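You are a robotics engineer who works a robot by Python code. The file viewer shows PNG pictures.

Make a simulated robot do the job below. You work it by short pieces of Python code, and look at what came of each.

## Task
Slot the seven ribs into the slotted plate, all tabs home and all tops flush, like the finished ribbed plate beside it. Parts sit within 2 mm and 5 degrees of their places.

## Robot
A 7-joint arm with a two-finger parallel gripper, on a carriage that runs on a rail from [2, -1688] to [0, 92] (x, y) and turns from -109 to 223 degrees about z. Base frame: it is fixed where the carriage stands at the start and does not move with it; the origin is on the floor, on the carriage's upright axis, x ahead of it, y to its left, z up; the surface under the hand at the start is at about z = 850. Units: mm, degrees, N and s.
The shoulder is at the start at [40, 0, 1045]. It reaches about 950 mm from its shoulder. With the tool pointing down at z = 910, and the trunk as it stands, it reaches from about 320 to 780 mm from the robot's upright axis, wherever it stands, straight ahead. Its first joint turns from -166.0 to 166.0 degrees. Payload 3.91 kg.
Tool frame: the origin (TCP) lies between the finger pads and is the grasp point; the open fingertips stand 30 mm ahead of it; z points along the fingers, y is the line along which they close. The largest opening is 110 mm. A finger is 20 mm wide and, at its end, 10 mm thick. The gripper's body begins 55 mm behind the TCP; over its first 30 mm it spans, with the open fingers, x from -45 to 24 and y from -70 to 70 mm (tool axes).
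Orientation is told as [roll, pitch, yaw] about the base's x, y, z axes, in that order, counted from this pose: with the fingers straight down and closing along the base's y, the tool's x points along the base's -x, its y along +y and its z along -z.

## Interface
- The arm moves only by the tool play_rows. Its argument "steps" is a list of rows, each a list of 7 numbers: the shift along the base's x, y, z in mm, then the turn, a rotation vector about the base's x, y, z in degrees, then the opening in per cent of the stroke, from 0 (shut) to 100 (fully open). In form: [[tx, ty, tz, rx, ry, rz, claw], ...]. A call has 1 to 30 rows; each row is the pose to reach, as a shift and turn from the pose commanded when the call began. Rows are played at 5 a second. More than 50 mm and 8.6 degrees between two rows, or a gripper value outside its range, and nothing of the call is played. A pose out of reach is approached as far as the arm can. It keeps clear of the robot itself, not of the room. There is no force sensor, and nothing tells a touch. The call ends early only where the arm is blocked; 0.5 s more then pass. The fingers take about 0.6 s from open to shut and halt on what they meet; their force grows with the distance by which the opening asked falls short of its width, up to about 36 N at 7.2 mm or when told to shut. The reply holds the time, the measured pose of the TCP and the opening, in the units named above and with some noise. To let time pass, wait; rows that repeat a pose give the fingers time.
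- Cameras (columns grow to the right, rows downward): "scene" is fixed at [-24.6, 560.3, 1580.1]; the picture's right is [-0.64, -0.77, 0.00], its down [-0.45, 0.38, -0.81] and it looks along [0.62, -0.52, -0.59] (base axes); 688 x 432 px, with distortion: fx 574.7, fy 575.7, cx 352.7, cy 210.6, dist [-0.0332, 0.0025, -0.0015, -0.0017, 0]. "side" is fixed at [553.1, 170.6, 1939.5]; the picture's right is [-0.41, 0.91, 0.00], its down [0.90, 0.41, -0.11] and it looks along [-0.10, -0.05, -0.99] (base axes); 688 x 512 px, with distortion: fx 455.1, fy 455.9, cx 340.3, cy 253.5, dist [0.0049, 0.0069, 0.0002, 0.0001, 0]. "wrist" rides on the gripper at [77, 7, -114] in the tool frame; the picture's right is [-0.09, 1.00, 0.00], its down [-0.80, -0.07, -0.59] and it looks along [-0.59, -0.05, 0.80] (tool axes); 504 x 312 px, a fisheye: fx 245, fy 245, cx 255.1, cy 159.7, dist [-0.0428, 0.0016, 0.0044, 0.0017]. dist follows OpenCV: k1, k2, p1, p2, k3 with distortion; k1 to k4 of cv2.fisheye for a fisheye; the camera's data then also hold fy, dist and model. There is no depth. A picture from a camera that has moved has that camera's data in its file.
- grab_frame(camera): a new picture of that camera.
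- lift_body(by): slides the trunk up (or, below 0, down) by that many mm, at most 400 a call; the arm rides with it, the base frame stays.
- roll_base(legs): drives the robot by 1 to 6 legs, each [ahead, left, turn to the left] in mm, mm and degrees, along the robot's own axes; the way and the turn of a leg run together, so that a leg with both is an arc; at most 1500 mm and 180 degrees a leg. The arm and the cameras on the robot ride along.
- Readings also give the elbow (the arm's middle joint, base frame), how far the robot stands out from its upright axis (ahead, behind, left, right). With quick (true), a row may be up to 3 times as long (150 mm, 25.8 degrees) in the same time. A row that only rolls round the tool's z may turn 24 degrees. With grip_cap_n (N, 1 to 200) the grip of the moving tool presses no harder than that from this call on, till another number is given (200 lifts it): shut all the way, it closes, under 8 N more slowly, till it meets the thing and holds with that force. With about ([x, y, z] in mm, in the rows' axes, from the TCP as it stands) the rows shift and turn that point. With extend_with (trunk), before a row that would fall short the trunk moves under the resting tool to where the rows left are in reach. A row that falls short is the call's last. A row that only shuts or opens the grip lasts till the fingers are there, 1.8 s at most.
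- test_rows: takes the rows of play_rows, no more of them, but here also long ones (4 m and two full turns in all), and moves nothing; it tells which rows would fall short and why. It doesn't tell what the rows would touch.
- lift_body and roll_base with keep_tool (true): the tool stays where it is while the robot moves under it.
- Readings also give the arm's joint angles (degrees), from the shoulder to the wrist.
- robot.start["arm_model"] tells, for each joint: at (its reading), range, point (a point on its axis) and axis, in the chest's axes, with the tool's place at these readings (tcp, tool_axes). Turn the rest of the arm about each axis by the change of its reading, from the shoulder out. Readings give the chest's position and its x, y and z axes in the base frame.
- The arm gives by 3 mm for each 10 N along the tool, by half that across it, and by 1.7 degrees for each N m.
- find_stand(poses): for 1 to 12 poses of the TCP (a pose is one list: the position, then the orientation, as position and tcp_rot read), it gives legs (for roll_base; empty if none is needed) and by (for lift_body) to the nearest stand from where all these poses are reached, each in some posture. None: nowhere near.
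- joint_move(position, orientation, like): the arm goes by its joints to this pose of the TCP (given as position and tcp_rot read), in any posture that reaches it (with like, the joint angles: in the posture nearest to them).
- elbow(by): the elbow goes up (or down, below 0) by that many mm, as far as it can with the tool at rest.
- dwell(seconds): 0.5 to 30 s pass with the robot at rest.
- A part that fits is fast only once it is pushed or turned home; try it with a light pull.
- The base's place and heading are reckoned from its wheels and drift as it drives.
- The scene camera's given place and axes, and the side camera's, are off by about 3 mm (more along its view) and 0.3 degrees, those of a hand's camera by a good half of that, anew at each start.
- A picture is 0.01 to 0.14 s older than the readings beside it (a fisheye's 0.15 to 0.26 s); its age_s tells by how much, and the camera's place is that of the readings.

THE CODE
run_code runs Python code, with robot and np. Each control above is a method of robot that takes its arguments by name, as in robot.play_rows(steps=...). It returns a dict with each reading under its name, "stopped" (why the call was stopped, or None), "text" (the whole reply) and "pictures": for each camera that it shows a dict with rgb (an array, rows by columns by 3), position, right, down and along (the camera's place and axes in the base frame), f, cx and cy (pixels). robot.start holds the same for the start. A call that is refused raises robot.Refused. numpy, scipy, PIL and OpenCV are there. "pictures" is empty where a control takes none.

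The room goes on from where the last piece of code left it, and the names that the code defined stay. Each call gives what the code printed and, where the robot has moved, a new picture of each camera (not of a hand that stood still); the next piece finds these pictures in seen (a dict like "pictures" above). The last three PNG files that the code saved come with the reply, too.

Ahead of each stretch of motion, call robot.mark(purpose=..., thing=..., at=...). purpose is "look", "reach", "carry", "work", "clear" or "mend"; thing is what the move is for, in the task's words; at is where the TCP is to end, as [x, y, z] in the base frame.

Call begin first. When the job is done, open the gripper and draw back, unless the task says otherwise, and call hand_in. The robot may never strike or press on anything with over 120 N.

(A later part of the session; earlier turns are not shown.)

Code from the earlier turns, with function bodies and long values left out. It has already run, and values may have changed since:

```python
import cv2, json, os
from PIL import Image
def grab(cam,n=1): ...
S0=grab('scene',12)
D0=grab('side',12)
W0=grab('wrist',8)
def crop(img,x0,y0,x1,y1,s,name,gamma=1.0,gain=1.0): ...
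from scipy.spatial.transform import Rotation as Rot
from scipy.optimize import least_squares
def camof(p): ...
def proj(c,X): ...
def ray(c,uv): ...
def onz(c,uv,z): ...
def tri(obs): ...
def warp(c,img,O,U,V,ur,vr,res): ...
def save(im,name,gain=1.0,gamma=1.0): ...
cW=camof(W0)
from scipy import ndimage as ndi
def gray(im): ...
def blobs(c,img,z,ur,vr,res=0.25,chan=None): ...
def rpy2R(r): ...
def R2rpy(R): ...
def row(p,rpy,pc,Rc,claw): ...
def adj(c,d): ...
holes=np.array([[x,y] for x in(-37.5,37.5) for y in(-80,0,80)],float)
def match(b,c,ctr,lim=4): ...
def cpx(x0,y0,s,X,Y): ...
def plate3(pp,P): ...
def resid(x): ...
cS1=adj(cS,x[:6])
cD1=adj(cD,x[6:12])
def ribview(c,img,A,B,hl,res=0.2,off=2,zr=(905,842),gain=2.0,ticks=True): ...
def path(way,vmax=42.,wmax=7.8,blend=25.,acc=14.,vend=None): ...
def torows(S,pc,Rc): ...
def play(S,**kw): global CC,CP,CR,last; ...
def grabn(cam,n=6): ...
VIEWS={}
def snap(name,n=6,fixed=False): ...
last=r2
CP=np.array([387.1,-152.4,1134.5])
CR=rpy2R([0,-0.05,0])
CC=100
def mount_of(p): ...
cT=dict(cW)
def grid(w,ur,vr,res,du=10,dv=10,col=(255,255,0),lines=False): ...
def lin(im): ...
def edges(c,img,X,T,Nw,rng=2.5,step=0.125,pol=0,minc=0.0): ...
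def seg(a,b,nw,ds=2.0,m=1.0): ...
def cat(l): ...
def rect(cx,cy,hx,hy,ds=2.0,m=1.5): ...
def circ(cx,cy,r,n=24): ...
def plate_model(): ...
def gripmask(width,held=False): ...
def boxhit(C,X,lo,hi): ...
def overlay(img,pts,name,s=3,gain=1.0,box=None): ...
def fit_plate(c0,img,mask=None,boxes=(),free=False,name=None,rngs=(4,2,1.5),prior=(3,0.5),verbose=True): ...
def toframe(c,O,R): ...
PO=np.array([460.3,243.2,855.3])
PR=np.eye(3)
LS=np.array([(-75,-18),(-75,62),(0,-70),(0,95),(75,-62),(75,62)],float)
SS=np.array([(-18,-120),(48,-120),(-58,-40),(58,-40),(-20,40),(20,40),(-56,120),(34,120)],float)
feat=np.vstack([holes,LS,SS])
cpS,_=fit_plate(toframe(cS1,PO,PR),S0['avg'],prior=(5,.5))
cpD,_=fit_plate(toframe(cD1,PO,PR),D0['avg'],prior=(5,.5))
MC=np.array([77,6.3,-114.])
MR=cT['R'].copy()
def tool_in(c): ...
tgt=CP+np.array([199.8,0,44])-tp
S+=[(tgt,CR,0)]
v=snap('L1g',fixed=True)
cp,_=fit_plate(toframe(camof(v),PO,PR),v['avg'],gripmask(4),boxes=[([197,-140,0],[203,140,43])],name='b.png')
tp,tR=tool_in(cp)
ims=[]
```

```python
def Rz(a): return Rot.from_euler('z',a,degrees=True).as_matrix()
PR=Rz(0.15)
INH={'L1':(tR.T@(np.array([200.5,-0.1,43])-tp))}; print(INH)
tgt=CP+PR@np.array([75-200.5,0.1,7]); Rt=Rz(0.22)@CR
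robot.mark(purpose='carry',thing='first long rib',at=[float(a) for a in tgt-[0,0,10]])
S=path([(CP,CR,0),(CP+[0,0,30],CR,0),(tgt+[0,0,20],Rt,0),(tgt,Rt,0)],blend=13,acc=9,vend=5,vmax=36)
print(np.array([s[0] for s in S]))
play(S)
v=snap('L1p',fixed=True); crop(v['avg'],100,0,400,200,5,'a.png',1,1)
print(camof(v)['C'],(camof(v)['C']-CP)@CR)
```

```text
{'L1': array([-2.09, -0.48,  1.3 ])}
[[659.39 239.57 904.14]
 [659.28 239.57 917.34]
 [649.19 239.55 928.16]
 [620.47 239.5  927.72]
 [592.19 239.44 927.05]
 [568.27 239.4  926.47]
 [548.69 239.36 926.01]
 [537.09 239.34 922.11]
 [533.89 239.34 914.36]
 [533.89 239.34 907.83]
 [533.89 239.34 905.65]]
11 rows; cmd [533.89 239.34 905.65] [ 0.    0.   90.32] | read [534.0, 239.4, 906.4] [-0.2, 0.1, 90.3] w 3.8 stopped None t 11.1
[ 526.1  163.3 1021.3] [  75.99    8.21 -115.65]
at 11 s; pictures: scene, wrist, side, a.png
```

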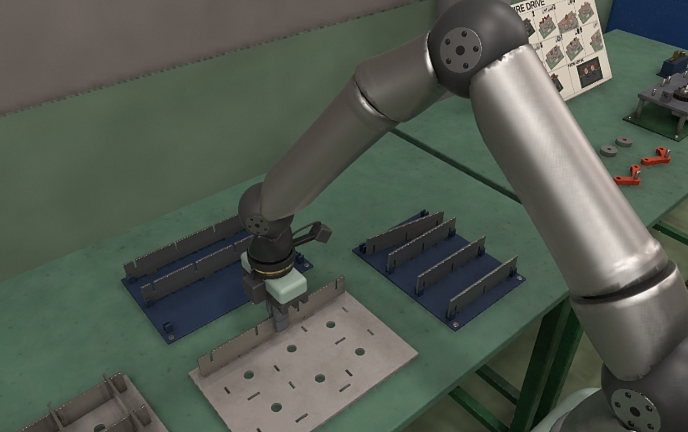

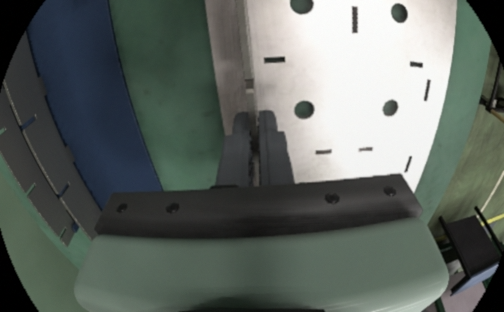

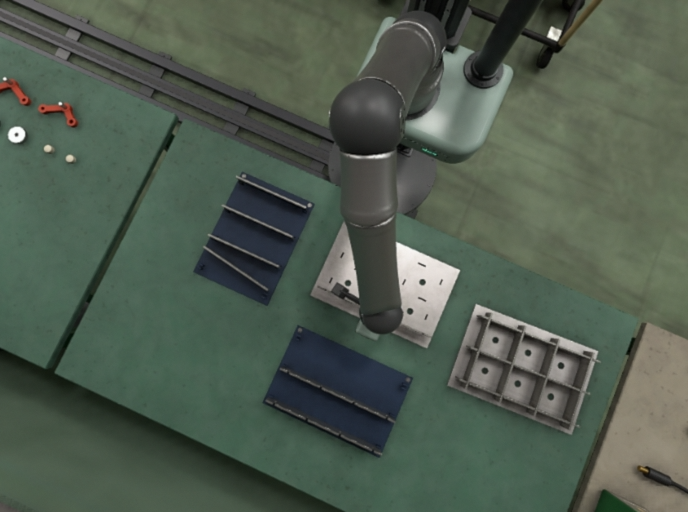

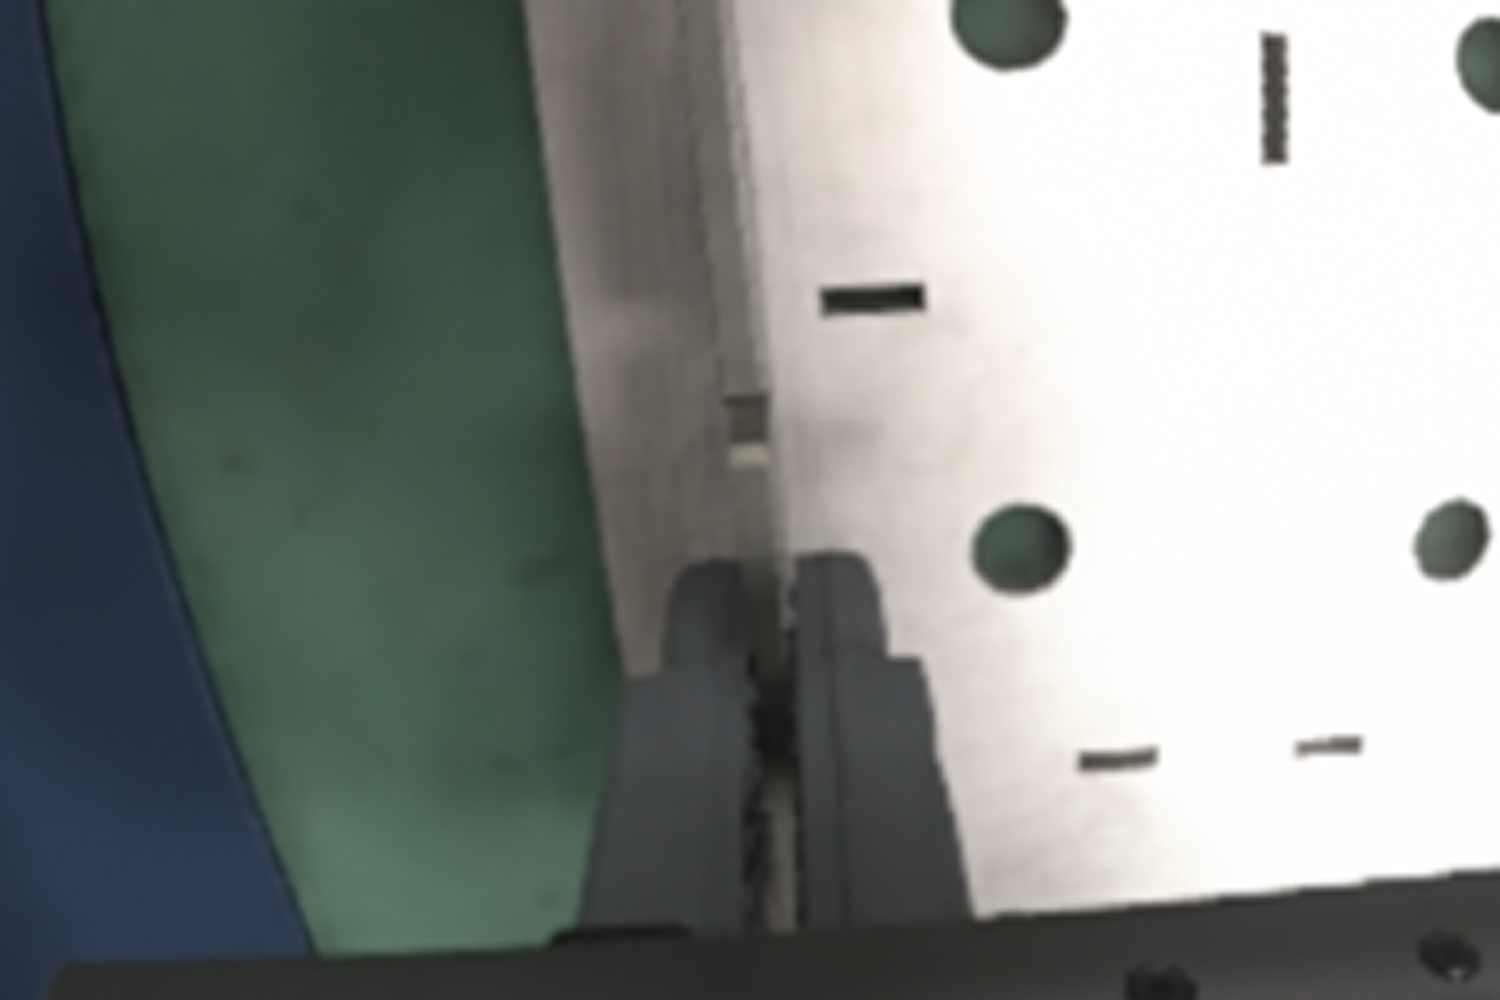

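```python
def camP(p): return toframe(camof(p),PO,PR)
def heldmask(h=0,xr=(-150,150)):
    m=np.zeros((312,504),np.uint8)
    for x0 in np.arange(xr[0],min(xr[1],100),10.):
        pts=np.array([[x,y,z+h] for x in(x0,x0+10) for y in(-3,3) for z in(-1,46)])
        cv2.fillConvexPoly(m,cv2.convexHull(np.round(proj(cM(),pts)).astype(np.int32)),1)
    return ndi.binary_dilation(m,iterations=2)
def cM():
    c=dict(cT);c['C']=MC;c['R']=MR;return c
cp,offs=fit_plate(camP(v),v['avg'],gripmask(4)|heldmask(),name='a.png')
for i in offs: print(i,feat[i],offs[i])
tp,tR=tool_in(cp); print('tool',tp,R2rpy(tR),'rib',tp+tR@INH['L1'])
for yy in(-62,62): print('tab',tp+tR@(INH['L1']+[-yy,0,45]))
ro=tp+tR@INH['L1']
im=grid(warp(cpS,v['S'],[ro[0]-2,0,0],[0,1,0],[0,0,1],(-150,150),(60,-15),0.2)*1.6,(-150,150),(60,-15),0.2,10,5)
Image.fromarray(im).save('b.png')
ims=[grid(warp(cM(),VIEWS[k]['avg'],[0,0,1.3],[1,0,0],[0,1,0],(80,0),(-8,8),0.06)*g,(80,0),(-8,8),0.06,2,2) for k,g in(('L1g',1.6),('L1p',1.2))]
ims.append(grid(warp(cp,v['avg'],[0,0,0],[0,1,0],[1,0,0],(-80,0),(50,85),0.06)*1.1,(-80,0),(50,85),0.06,2,2))
Image.fromarray(np.vstack(ims)).save('c.png')
```

```text
plate fit n 253 rms 0.15 d [ 2.02  1.38  0.34  0.15  0.04 -0.09] bias [ 0.11 -0.37 -0.27] sd [0.14 0.16 0.09 0.04 0.04 0.02]
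0 [-37.5 -80. ] [-0.03  0.03]
1 [-37.5   0. ] [ 0.05 -0.12]
3 [ 37.5 -80. ] [ 0.   -0.17]
4 [37.5  0. ] [ 0.08 -0.  ]
6 [-75. -18.] [-0.02  0.05]
7 [-75.  62.] [-0.03 -0.46]
8 [  0. -70.] [-0.03  0.04]
14 [-58. -40.] [-0.07 -0.01]
15 [ 58. -40.] [ 0.   -0.02]
16 [-20.  40.] [ 0.07 -0.02]
17 [20. 40.] [-0.18 -0.03]
tool [73.79 -1.67 52.35] [-0.09  0.   90.22] rib [74.26  0.43 51.05]
tab [ 74.57 -61.57   6.05]
tab [74.09 62.43  6.05]
at 11 s; pictures: a.png, b.png, c.png
```

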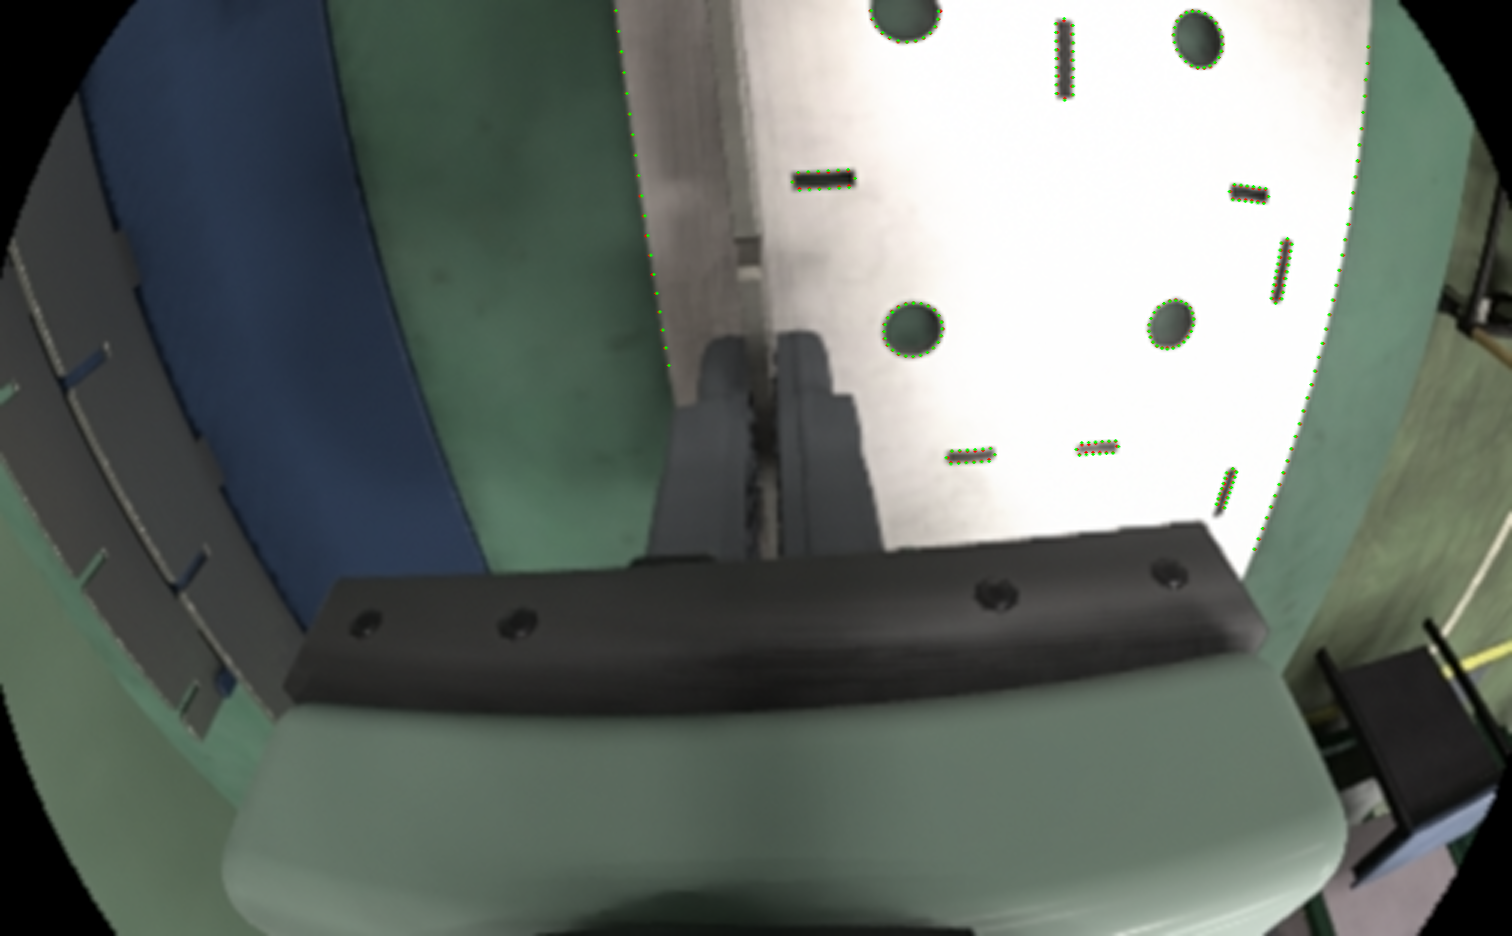

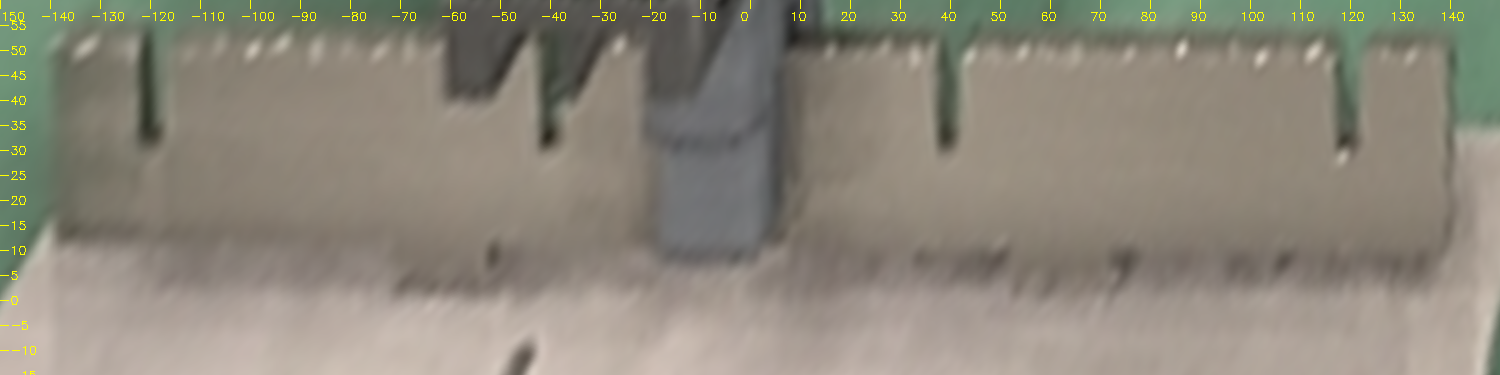

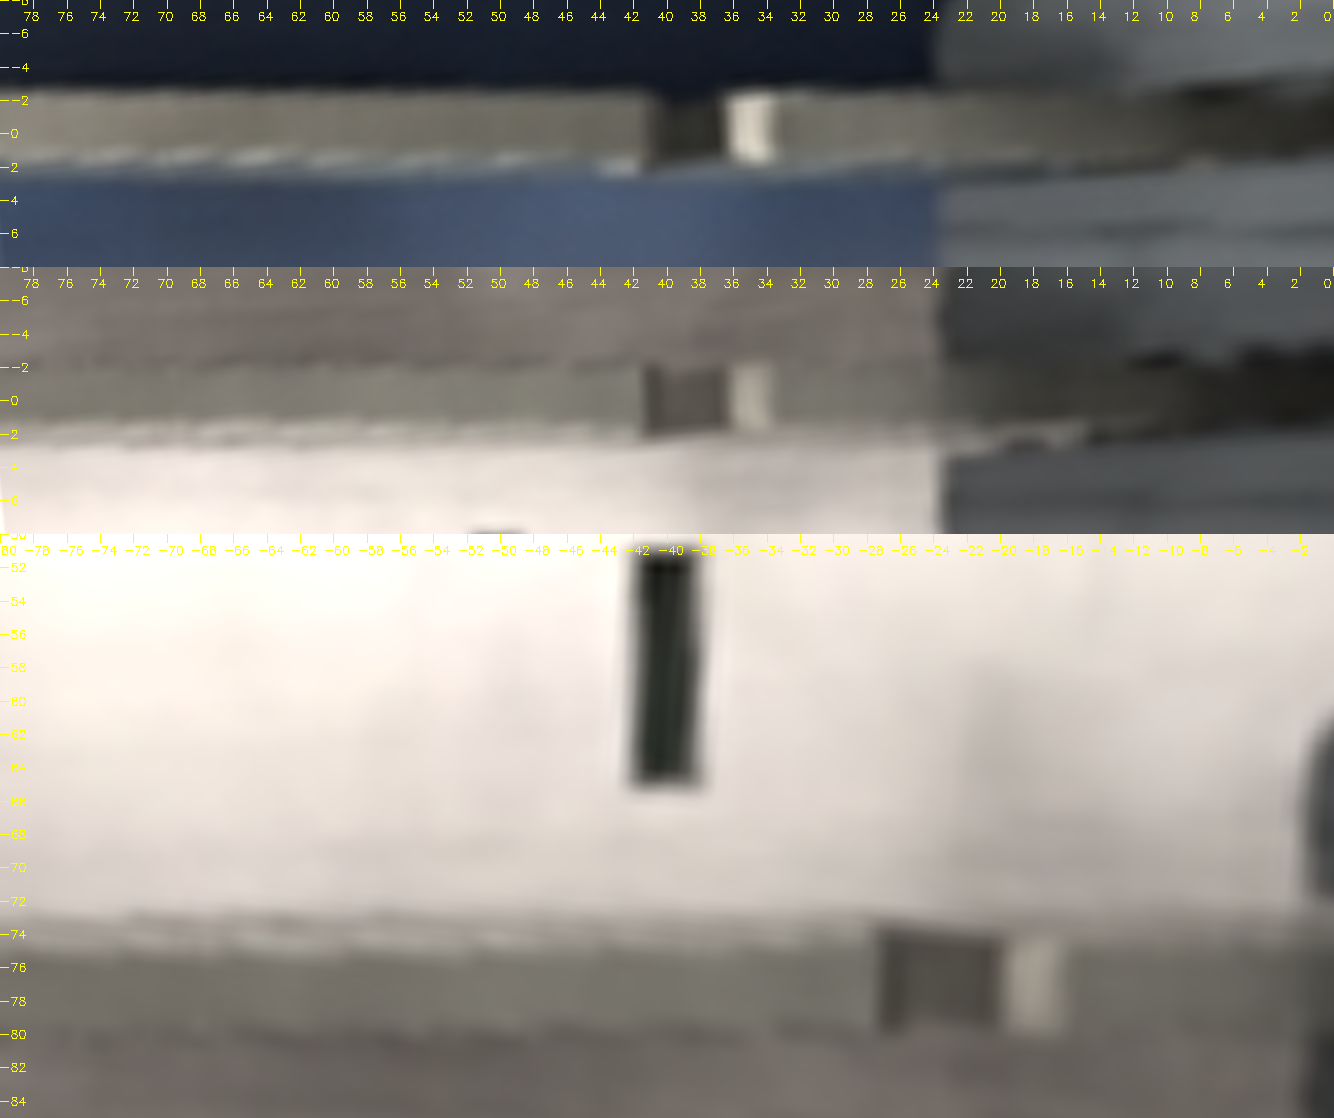

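```python
INH['L1']=np.array([-2.09,-0.25,1.3])
def ribpose(cp,inh):
    tp,tR=tool_in(cp); return tp+tR@inh,tR,tp
def correction(cp,inh,goal,yaw,gainR=1.0,ref=np.array([0,0,45.])):
    """goal: rib top-centre in plate frame; yaw: tool yaw in plate frame. gives commanded pose"""
    tp,tR=tool_in(cp); Rg=rpy2R([0,0,yaw]); dv=Rot.from_matrix(Rg@tR.T).as_rotvec()*gainR; dR=Rot.from_rotvec(dv).as_matrix()
    tg=np.array(goal)+Rg@ref-dR@tR@(inh+ref)
    return CP+PR@(tg-tp), PR@dR@PR.T@CR
tgt,Rt=correction(cp,INH['L1'],[75,0,46.7],90,gainR=np.array([0,0,1.])); print(tgt-CP,R2rpy(Rt))
play([(CP+(tgt-CP)*[1,1,.5],Rt,0),(tgt,Rt,0)])
v=snap('L1q',fixed=True)
cp,offs=fit_plate(camP(v),v['avg'],gripmask(4)|heldmask())
def report(cp,inh,tabs):
    ro,tR,tp=ribpose(cp,inh); print('tool',tp,R2rpy(tR),'rib top',ro,'tabs',[tp+tR@(inh+[t,0,45]) for t in tabs])
report(cp,INH['L1'],(62,-62)); print((camof(v)['C']-CP)@CR)
```

```text
[ 0.89 -0.42 -4.35] [ 0.   0.  90.1]
2 rows; cmd [534.78 238.92 901.3 ] [ 0.   0.  90.1] | read [535.1, 239.5, 901.2] [0.0, 0.2, 90.4] w 3.8 stopped None t 11.9
plate fit n 252 rms 0.14 d [ 1.44 -0.15 -0.04  0.26  0.1  -0.05] bias [ 0.14 -0.37 -0.26] sd [0.13 0.14 0.09 0.04 0.04 0.02]
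tool [74.94 -2.44 46.51] [-0.03 -0.03 90.2 ] rib top [75.18 -0.35 45.21] tabs [array([ 75.42, -62.33,   0.18]), array([74.99, 61.67,  0.25])]
[  74.9     7.01 -114.5 ]
at 12 s; pictures: scene, wrist, side
```

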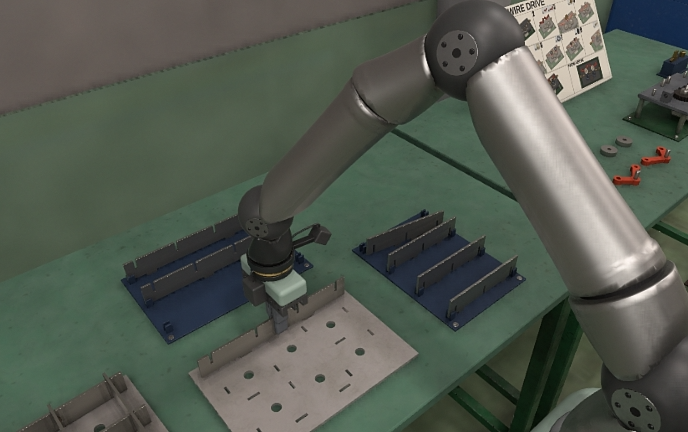

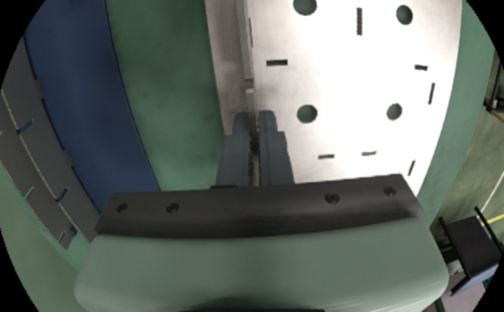

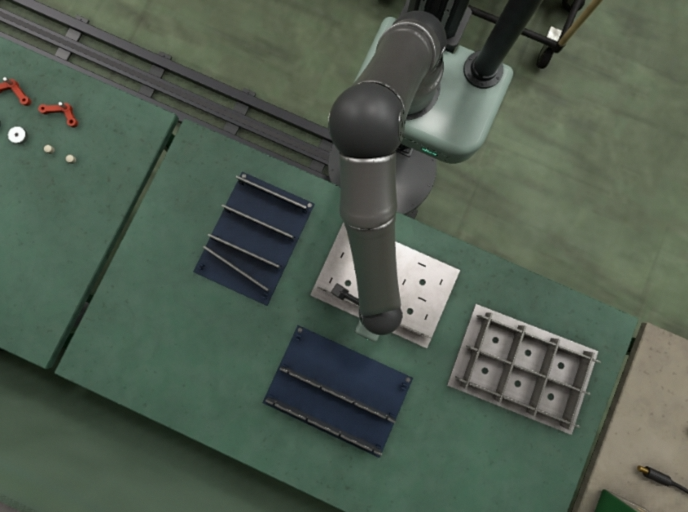

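```python
ims=[grid(warp(cp,v['avg'],[0,0,0],[0,1,0],[1,0,0],(-80,0),(65,85),0.06)*1.1,(-80,0),(65,85),0.06,2,2,col=(255,0,0))]
ims+=[grid(warp(cM(),v['avg'],[0,0,1.3],[1,0,0],[0,1,0],(80,0),(-8,8),0.06)*1.2,(80,0),(-8,8),0.06,2,2)]
Image.fromarray(np.vstack(ims)).save('a.png')
Image.fromarray(grid(warp(cpS,v['S'],[73,0,0],[0,1,0],[0,0,1],(-150,150),(60,-15),0.2)*1.6,(-150,150),(60,-15),0.2,10,5)).save('b.png')
```

```text
at 12 s; pictures: a.png, b.png
```

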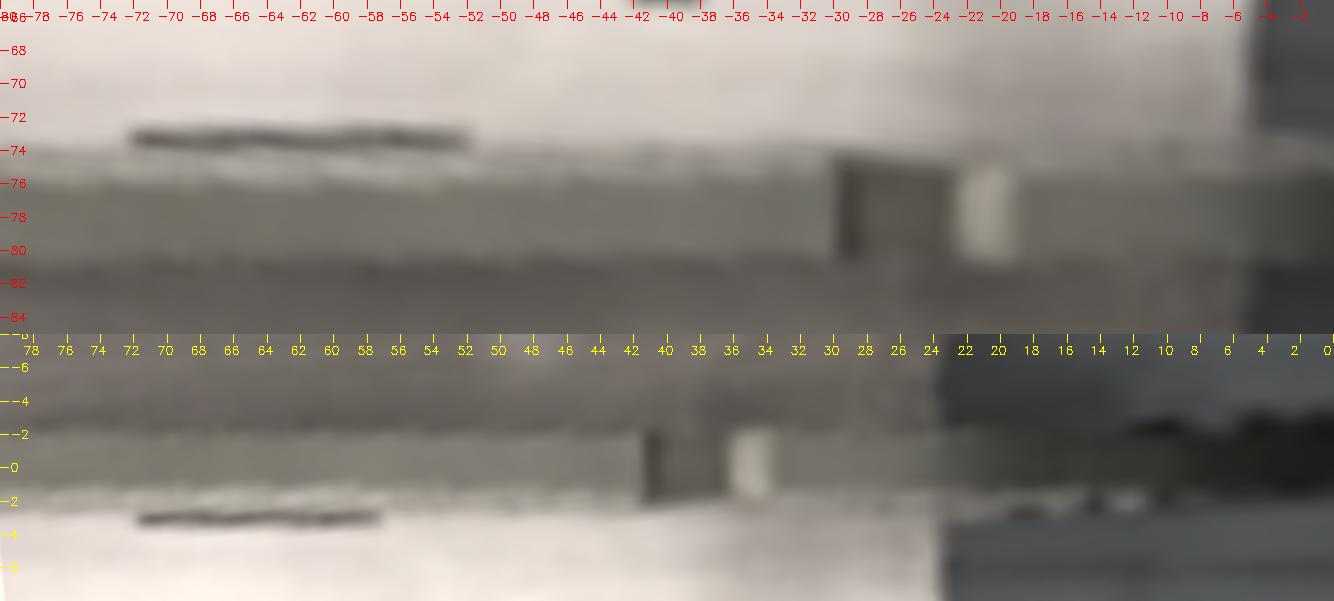

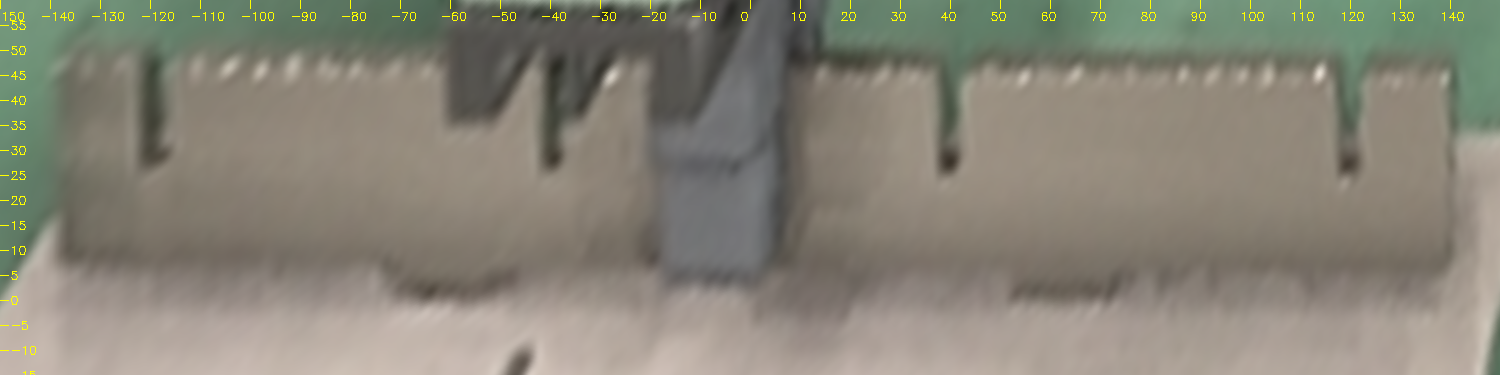

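```python
Rt=Rz(-0.2)@CR; t1=CP+[-0.35,0.2,0]
play([(t1,Rt,0),(t1+[0,0,-1.5],Rt,0),(t1+[0,0,-3],Rt,0)])
v=snap('L1r',fixed=True)
cp,offs=fit_plate(camP(v),v['avg'],gripmask(4)|heldmask()); report(cp,INH['L1'],(62,-62))
def held_view(v,cp,xr,name='a.png'):
    ims=[grid(warp(cp,v['avg'],[0,0,0],[0,1,0],[1,0,0],(-80,0),(xr-10,xr+10),0.06)*1.1,(-80,0),(xr-10,xr+10),0.06,2,2,col=(255,0,0))]
    ims+=[grid(warp(cM(),v['avg'],[0,0,1.3],[1,0,0],[0,1,0],(80,0),(-8,8),0.06)*1.2,(80,0),(-8,8),0.06,2,2)]
    Image.fromarray(np.vstack(ims)).save(name)
def scene_long(img,xr,name='b.png'):
    Image.fromarray(grid(warp(cpS,img,[xr-2,0,0],[0,1,0],[0,0,1],(-150,150),(60,-15),0.2)*1.6,(-150,150),(60,-15),0.2,10,5)).save(name)
held_view(v,cp,75); scene_long(v['S'],75)
```

```text
3 rows; cmd [534.43 239.12 898.3 ] [ 0.   0.  89.9] | read [535.5, 240.0, 898.8] [0.0, 0.2, 90.0] w 3.8 stopped None t 12.9
plate fit n 252 rms 0.14 d [ 1.08  0.27  1.26  0.11  0.06 -0.13] bias [ 0.16 -0.37 -0.26] sd [0.13 0.14 0.08 0.04 0.04 0.02]
tool [74.86 -2.08 43.72] [ 0.05  0.03 89.8 ] rib top [75.11  0.01 42.42] tabs [array([ 74.86, -62.01,  -2.55]), array([75.3 , 61.99, -2.61])]
at 13 s; pictures: scene, wrist, side, a.png, b.png
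```

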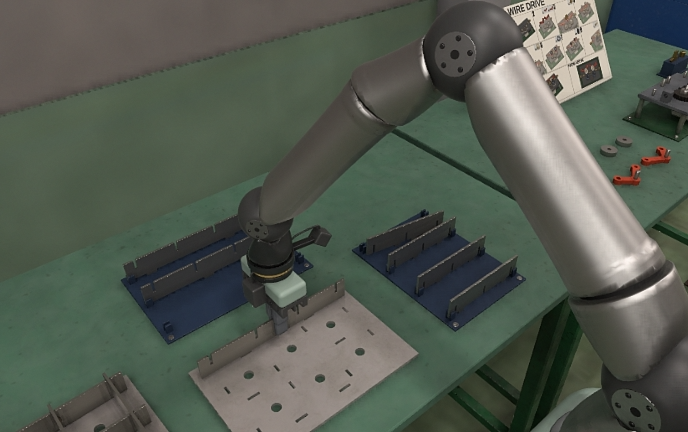

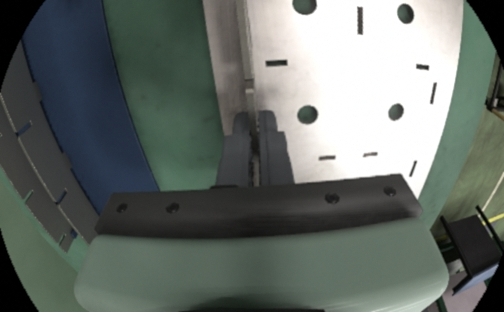

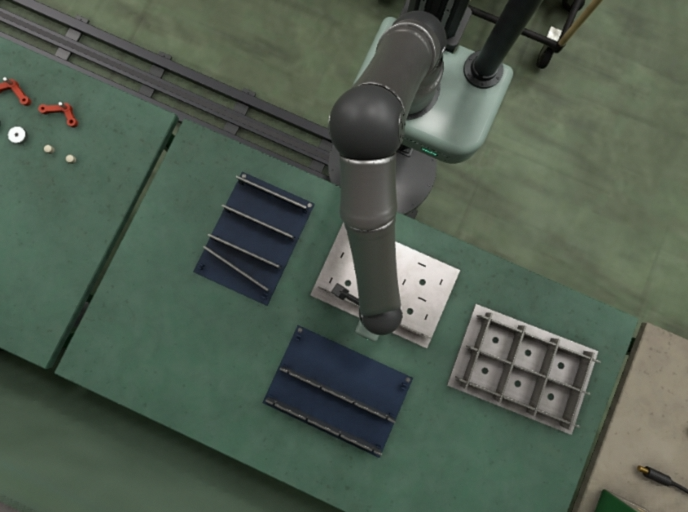

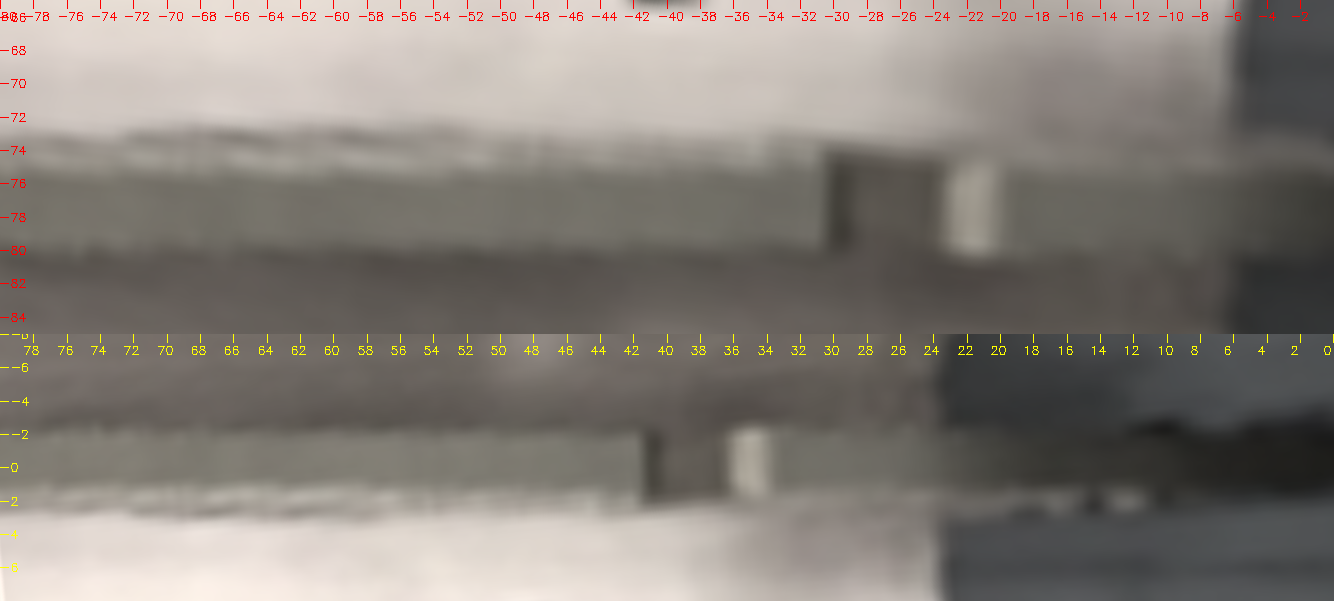

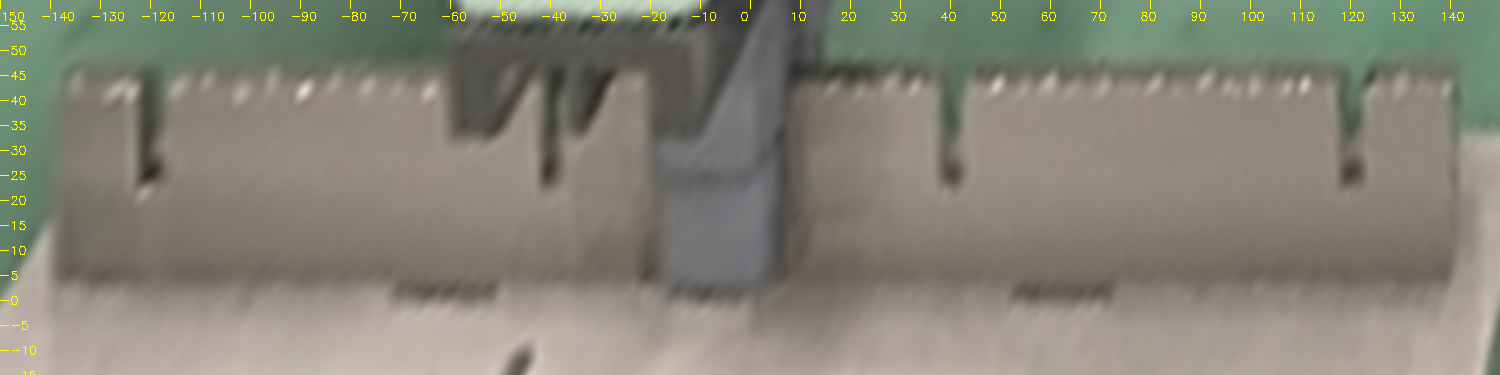

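```python
robot.mark(purpose='work',thing='first long rib',at=[float(a) for a in CP-[0,0,2.5]])
play([(CP+[0,0,-2.5],CR,0),(CP+[0,0,-5],CR,0)])
v=snap('L1s',fixed=True)
cp,offs=fit_plate(camP(v),v['avg'],gripmask(4)|heldmask()); report(cp,INH['L1'],(62,-62))
held_view(v,cp,75); scene_long(v['S'],75)
```

```text
2 rows; cmd [534.43 239.12 893.3 ] [ 0.   0.  89.9] | read [533.2, 240.1, 895.1] [-0.1, 0.2, 89.9] w 3.8 stopped None t 13.5
plate fit n 252 rms 0.14 d [ 1.65 -0.14  0.53  0.16  0.12 -0.04] bias [ 0.14 -0.36 -0.25] sd [0.13 0.14 0.08 0.04 0.04 0.02]
tool [74.6  -2.42 41.86] [-0.06 -0.01 89.76] rib top [74.86 -0.33 40.56] tabs [array([ 74.64, -62.32,  -4.46]), array([75.17, 61.68, -4.43])]
at 14 s; pictures: scene, wrist, side, a.png, b.png
```

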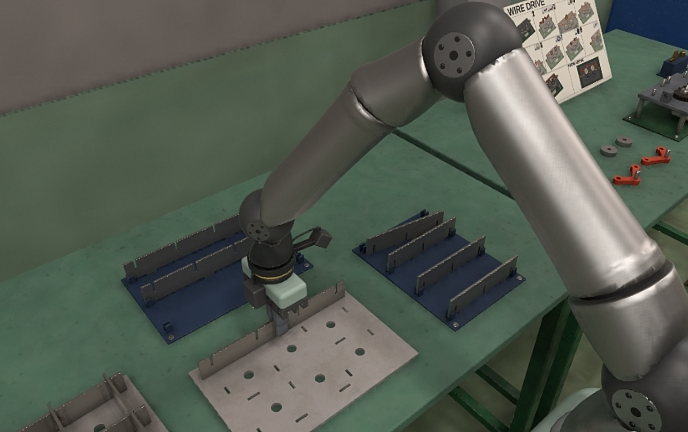

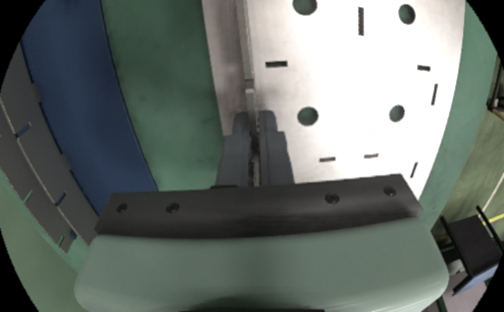

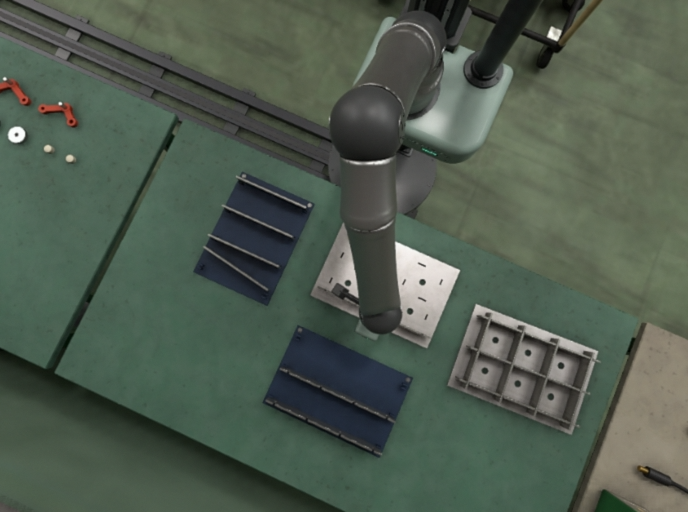

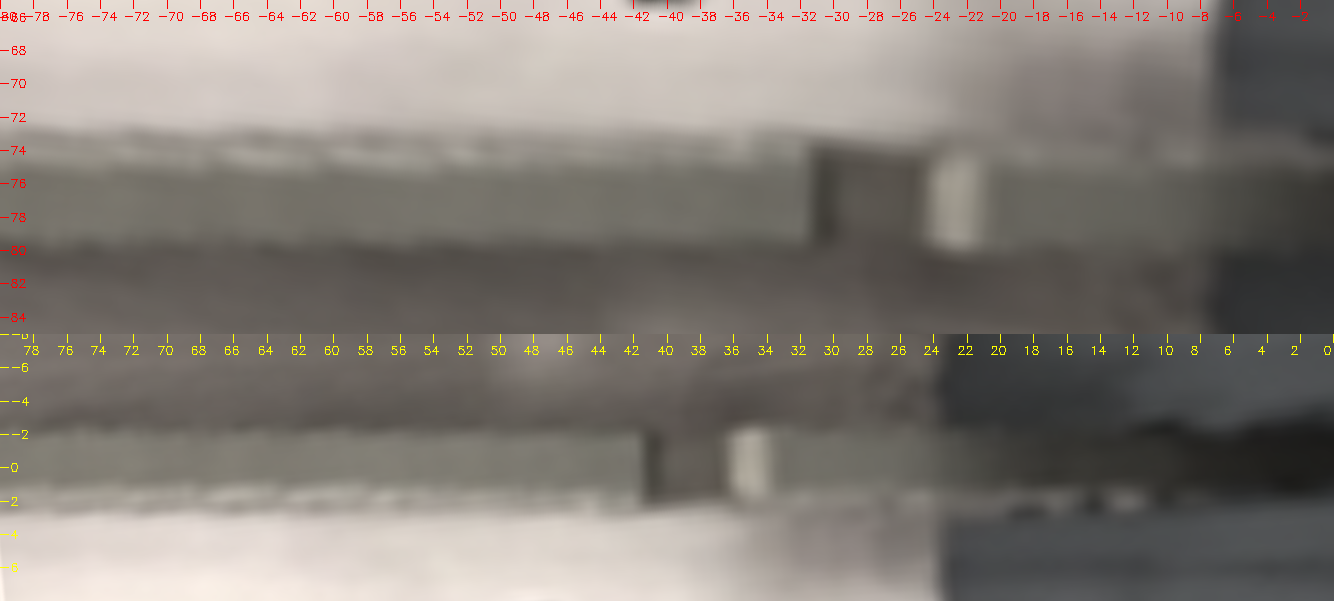

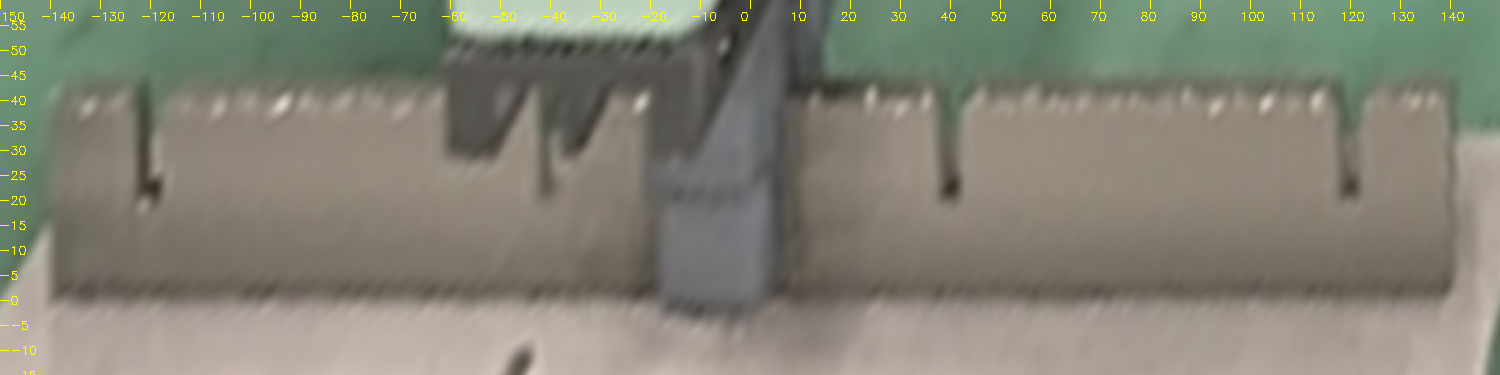

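```python
def plate_in_fixed(c0,img,boxes=(),mask=None,name=None,x0=None):
    X,T,N,ids,kind=plate_model(); x=np.zeros(6) if x0 is None else np.r_[x0,0,0,0]; g=gray(img)
    def tf(x,P,v=False): return P@Rz(x[2]).T+(0 if v else np.array([x[0],x[1],0]))
    for rg in (2.5,1.5,1.2):
        uv,n,b,ok=edges(c0,g,tf(x,X),tf(x,T,1),tf(x,N,1),rg,pol=1,minc=6)
        for lo,hi in boxes: ok&=~boxhit(c0['C'],X,lo,hi)
        f=lambda x:np.r_[(((proj(c0,tf(x,X[ok]))-uv[ok])*n[ok]).sum(1)+x[3+kind[ok]])/0.15,x[3:]/1.]
        s=least_squares(f,x,loss='cauchy'); x=s.x
    if name: overlay(img,[(uv[ok],(255,0,0))],name,s=4,box=(180,260,430,432))
    return x[:3],ok.sum()
bx=[([68,-142,0],[80,142,60])]
print('start',plate_in_fixed(cpS,S0['avg'],bx))
for k in('L1p','L1q','L1r','L1s'): print(k,plate_in_fixed(cpS,VIEWS[k]['S'],bx))
Image.fromarray(np.hstack([crop(VIEWS[k]['S'],255,280,305,345,9,'t.png',1,1.5) for k in('L1q','L1r','L1s')])).save('a.png'); os.remove('t.png')
```

```text
start (array([ 0.01, -0.01,  0.  ]), np.int64(427))
L1p (array([ 0.01, -0.01,  0.  ]), np.int64(426))
L1q (array([ 0.01, -0.01,  0.01]), np.int64(426))
L1r (array([ 0.01, -0.01,  0.  ]), np.int64(426))
L1s (array([ 0.01, -0.  ,  0.  ]), np.int64(426))
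at 14 s; pictures: a.png
```

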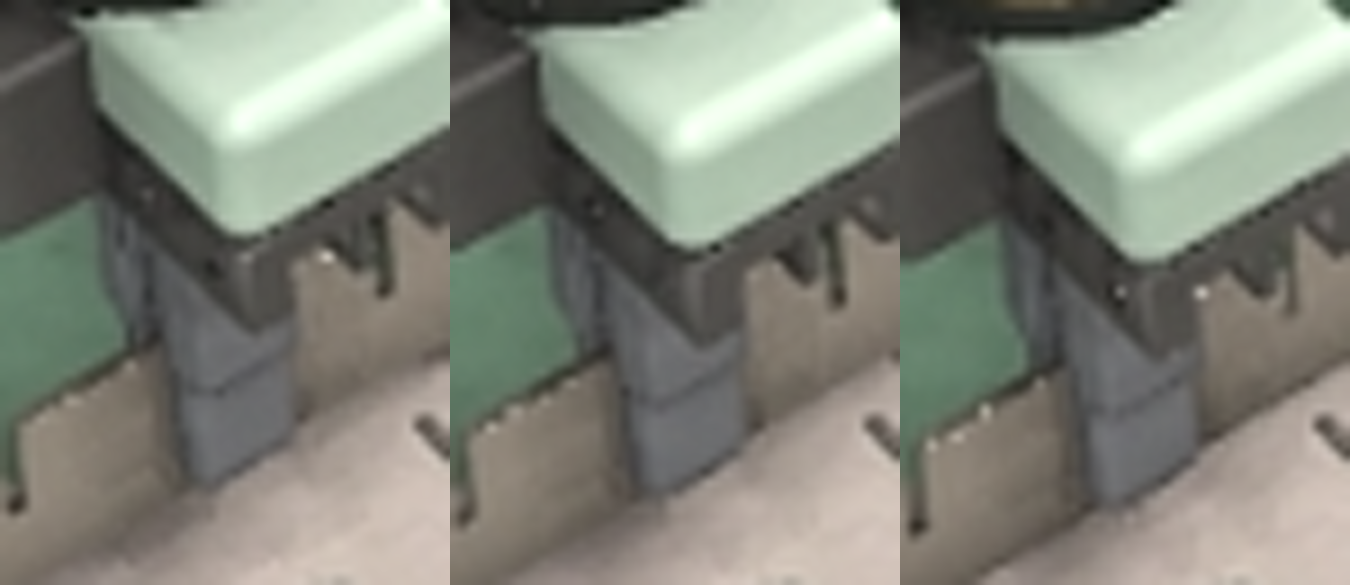

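```python
for nm,p in(('reply',last['pictures'].get('wrist')),('seen',seen['wrist']),('now',grabn('wrist',3))):
    if p is None: print(nm,None); continue
    im=p.get('avg',p['rgb'].astype(np.float32)); print(nm,p['position'],p['age_s'])
    c,_=fit_plate(camP(p),im,gripmask(4)|heldmask(),verbose=False); report(c,INH['L1'],(62,-62))
print(v['position'])
```

```text
reply None
seen [ 526.7  164.1 1010.6] 0.213
tool [74.59 -2.42 41.86] [-0.07 -0.02 89.76] rib top [74.85 -0.34 40.56] tabs [array([ 74.64, -62.32,  -4.46]), array([75.16, 61.68, -4.42])]
now [ 526.7  164.1 1010.6] 0.213
tool [74.6  -2.41 41.86] [-0.06 -0.01 89.76] rib top [74.86 -0.33 40.56] tabs [array([ 74.64, -62.32,  -4.46]), array([75.17, 61.68, -4.43])]
[ 526.7  164.1 1010.6]
at 14 s; pictures: none, as the robot has not moved
```

```python
O=np.array([459.6,241.2,855.0])   # plate origin in commanded coordinates
def B(p): return O+PR@np.array(p,float)
def Ry(a): return Rot.from_euler('y',a,degrees=True).as_matrix()
for th in(10.5,11,11.5,12):
    RL=PR@Ry(-th)@rpy2R([0,0,90]); zt=RL[:,2]
    g=B([349.5,-10,35.5])-22.5*zt
    for extra in(0,3):
        S=path([(CP,CR,20),(CP+[0,0,62],CR,27),(g-45*zt+[-25,0,0],RL,27),(g-27*zt,RL,27),(g+[extra,0,0],RL,20)],blend=15)
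        print(th,extra,g,len(S),robot.test_rows(steps=torows(S,CP,CR))['text'][:200])
```

```text
10.5 0 [805.02 232.1  912.62] 12 every row is in reach
10.5 3 [805.02 232.1  912.62] 12 every row is in reach
11 0 [804.83 232.1  912.59] 12 every row is in reach
11 3 [804.83 232.1  912.59] 12 every row is in reach
11.5 0 [804.64 232.1  912.55] 12 every row is in reach
11.5 3 [804.64 232.1  912.55] 12 every row is in reach
12 0 [804.45 232.1  912.51] 12 every row is in reach
12 3 [804.45 232.1  912.51] 12 every row is in reach
at 14 s; pictures: scene, wrist, side
```

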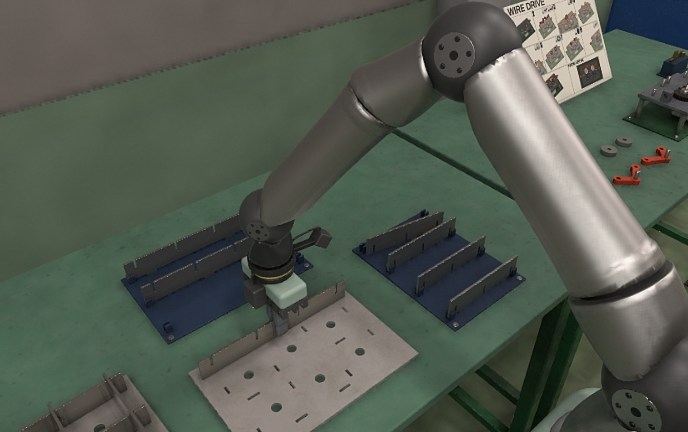

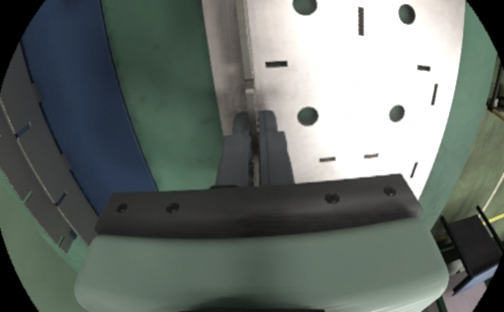

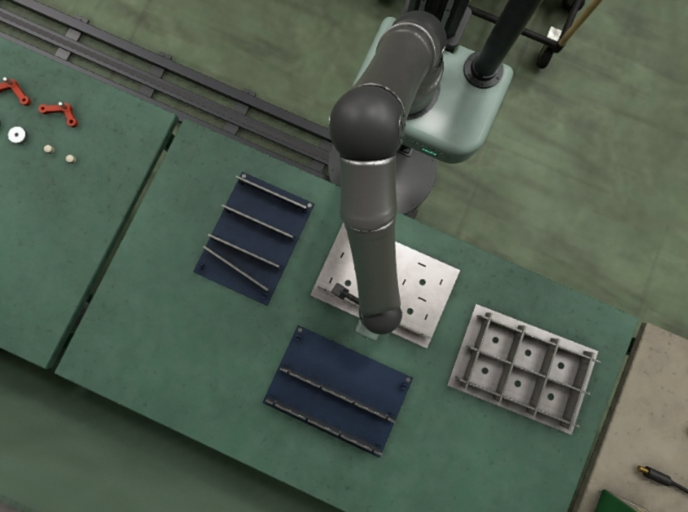

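```python
def clear(thing,up=48,op=18):
    top=CP+[0,0,up]
    robot.mark(purpose='clear',thing=thing,at=[float(a) for a in top])
    return play([(CP,CR,op)]+path([(CP,CR,op),(top,CR,op+4)],acc=14,vend=22))
clear('first long rib',up=52)
snap('L1t',n=4,fixed=True)
RL=PR@Ry(-11)@rpy2R([0,0,90]); zt=RL[:,2]; g=B([349.5,-10,35.5])-22.5*zt
robot.mark(purpose='reach',thing='second long rib',at=[float(a) for a in g])
S=path([(CP,CR,CC),(g-42*zt+[-25,0,0],RL,27),(g-27*zt,RL,27)],blend=15,vend=6); S+=[S[-1]]
print(robot.test_rows(steps=torows(S,CP,CR))['text'], min(s[0][2] for s in S))
play(S); print(last['joint angles'])
v=snap('L3h',fixed=True); crop(v['avg'],0,0,504,312,3,'a.png',0.8,1.3)
scene_long(v['S'],75)
```

```text
5 rows; cmd [534.43 239.12 945.3 ] [ 0.   0.  89.9] | read [533.2, 240.2, 945.1] [-0.1, 0.2, 90.0] w 23.7 stopped None t 15.1
every row is in reach 939.0905455806595
13 rows; cmd [799.68 232.09 939.09] [-11.     0.    90.15] | read [800.1, 234.3, 937.8] [-11.0, 0.0, 90.0] w 29.8 stopped None t 17.9
[-5.3, 74.4, 23.2, 29.5, -26.2, 67.9, -72.3]
at 18 s; pictures: scene, wrist, side, a.png, b.png
```

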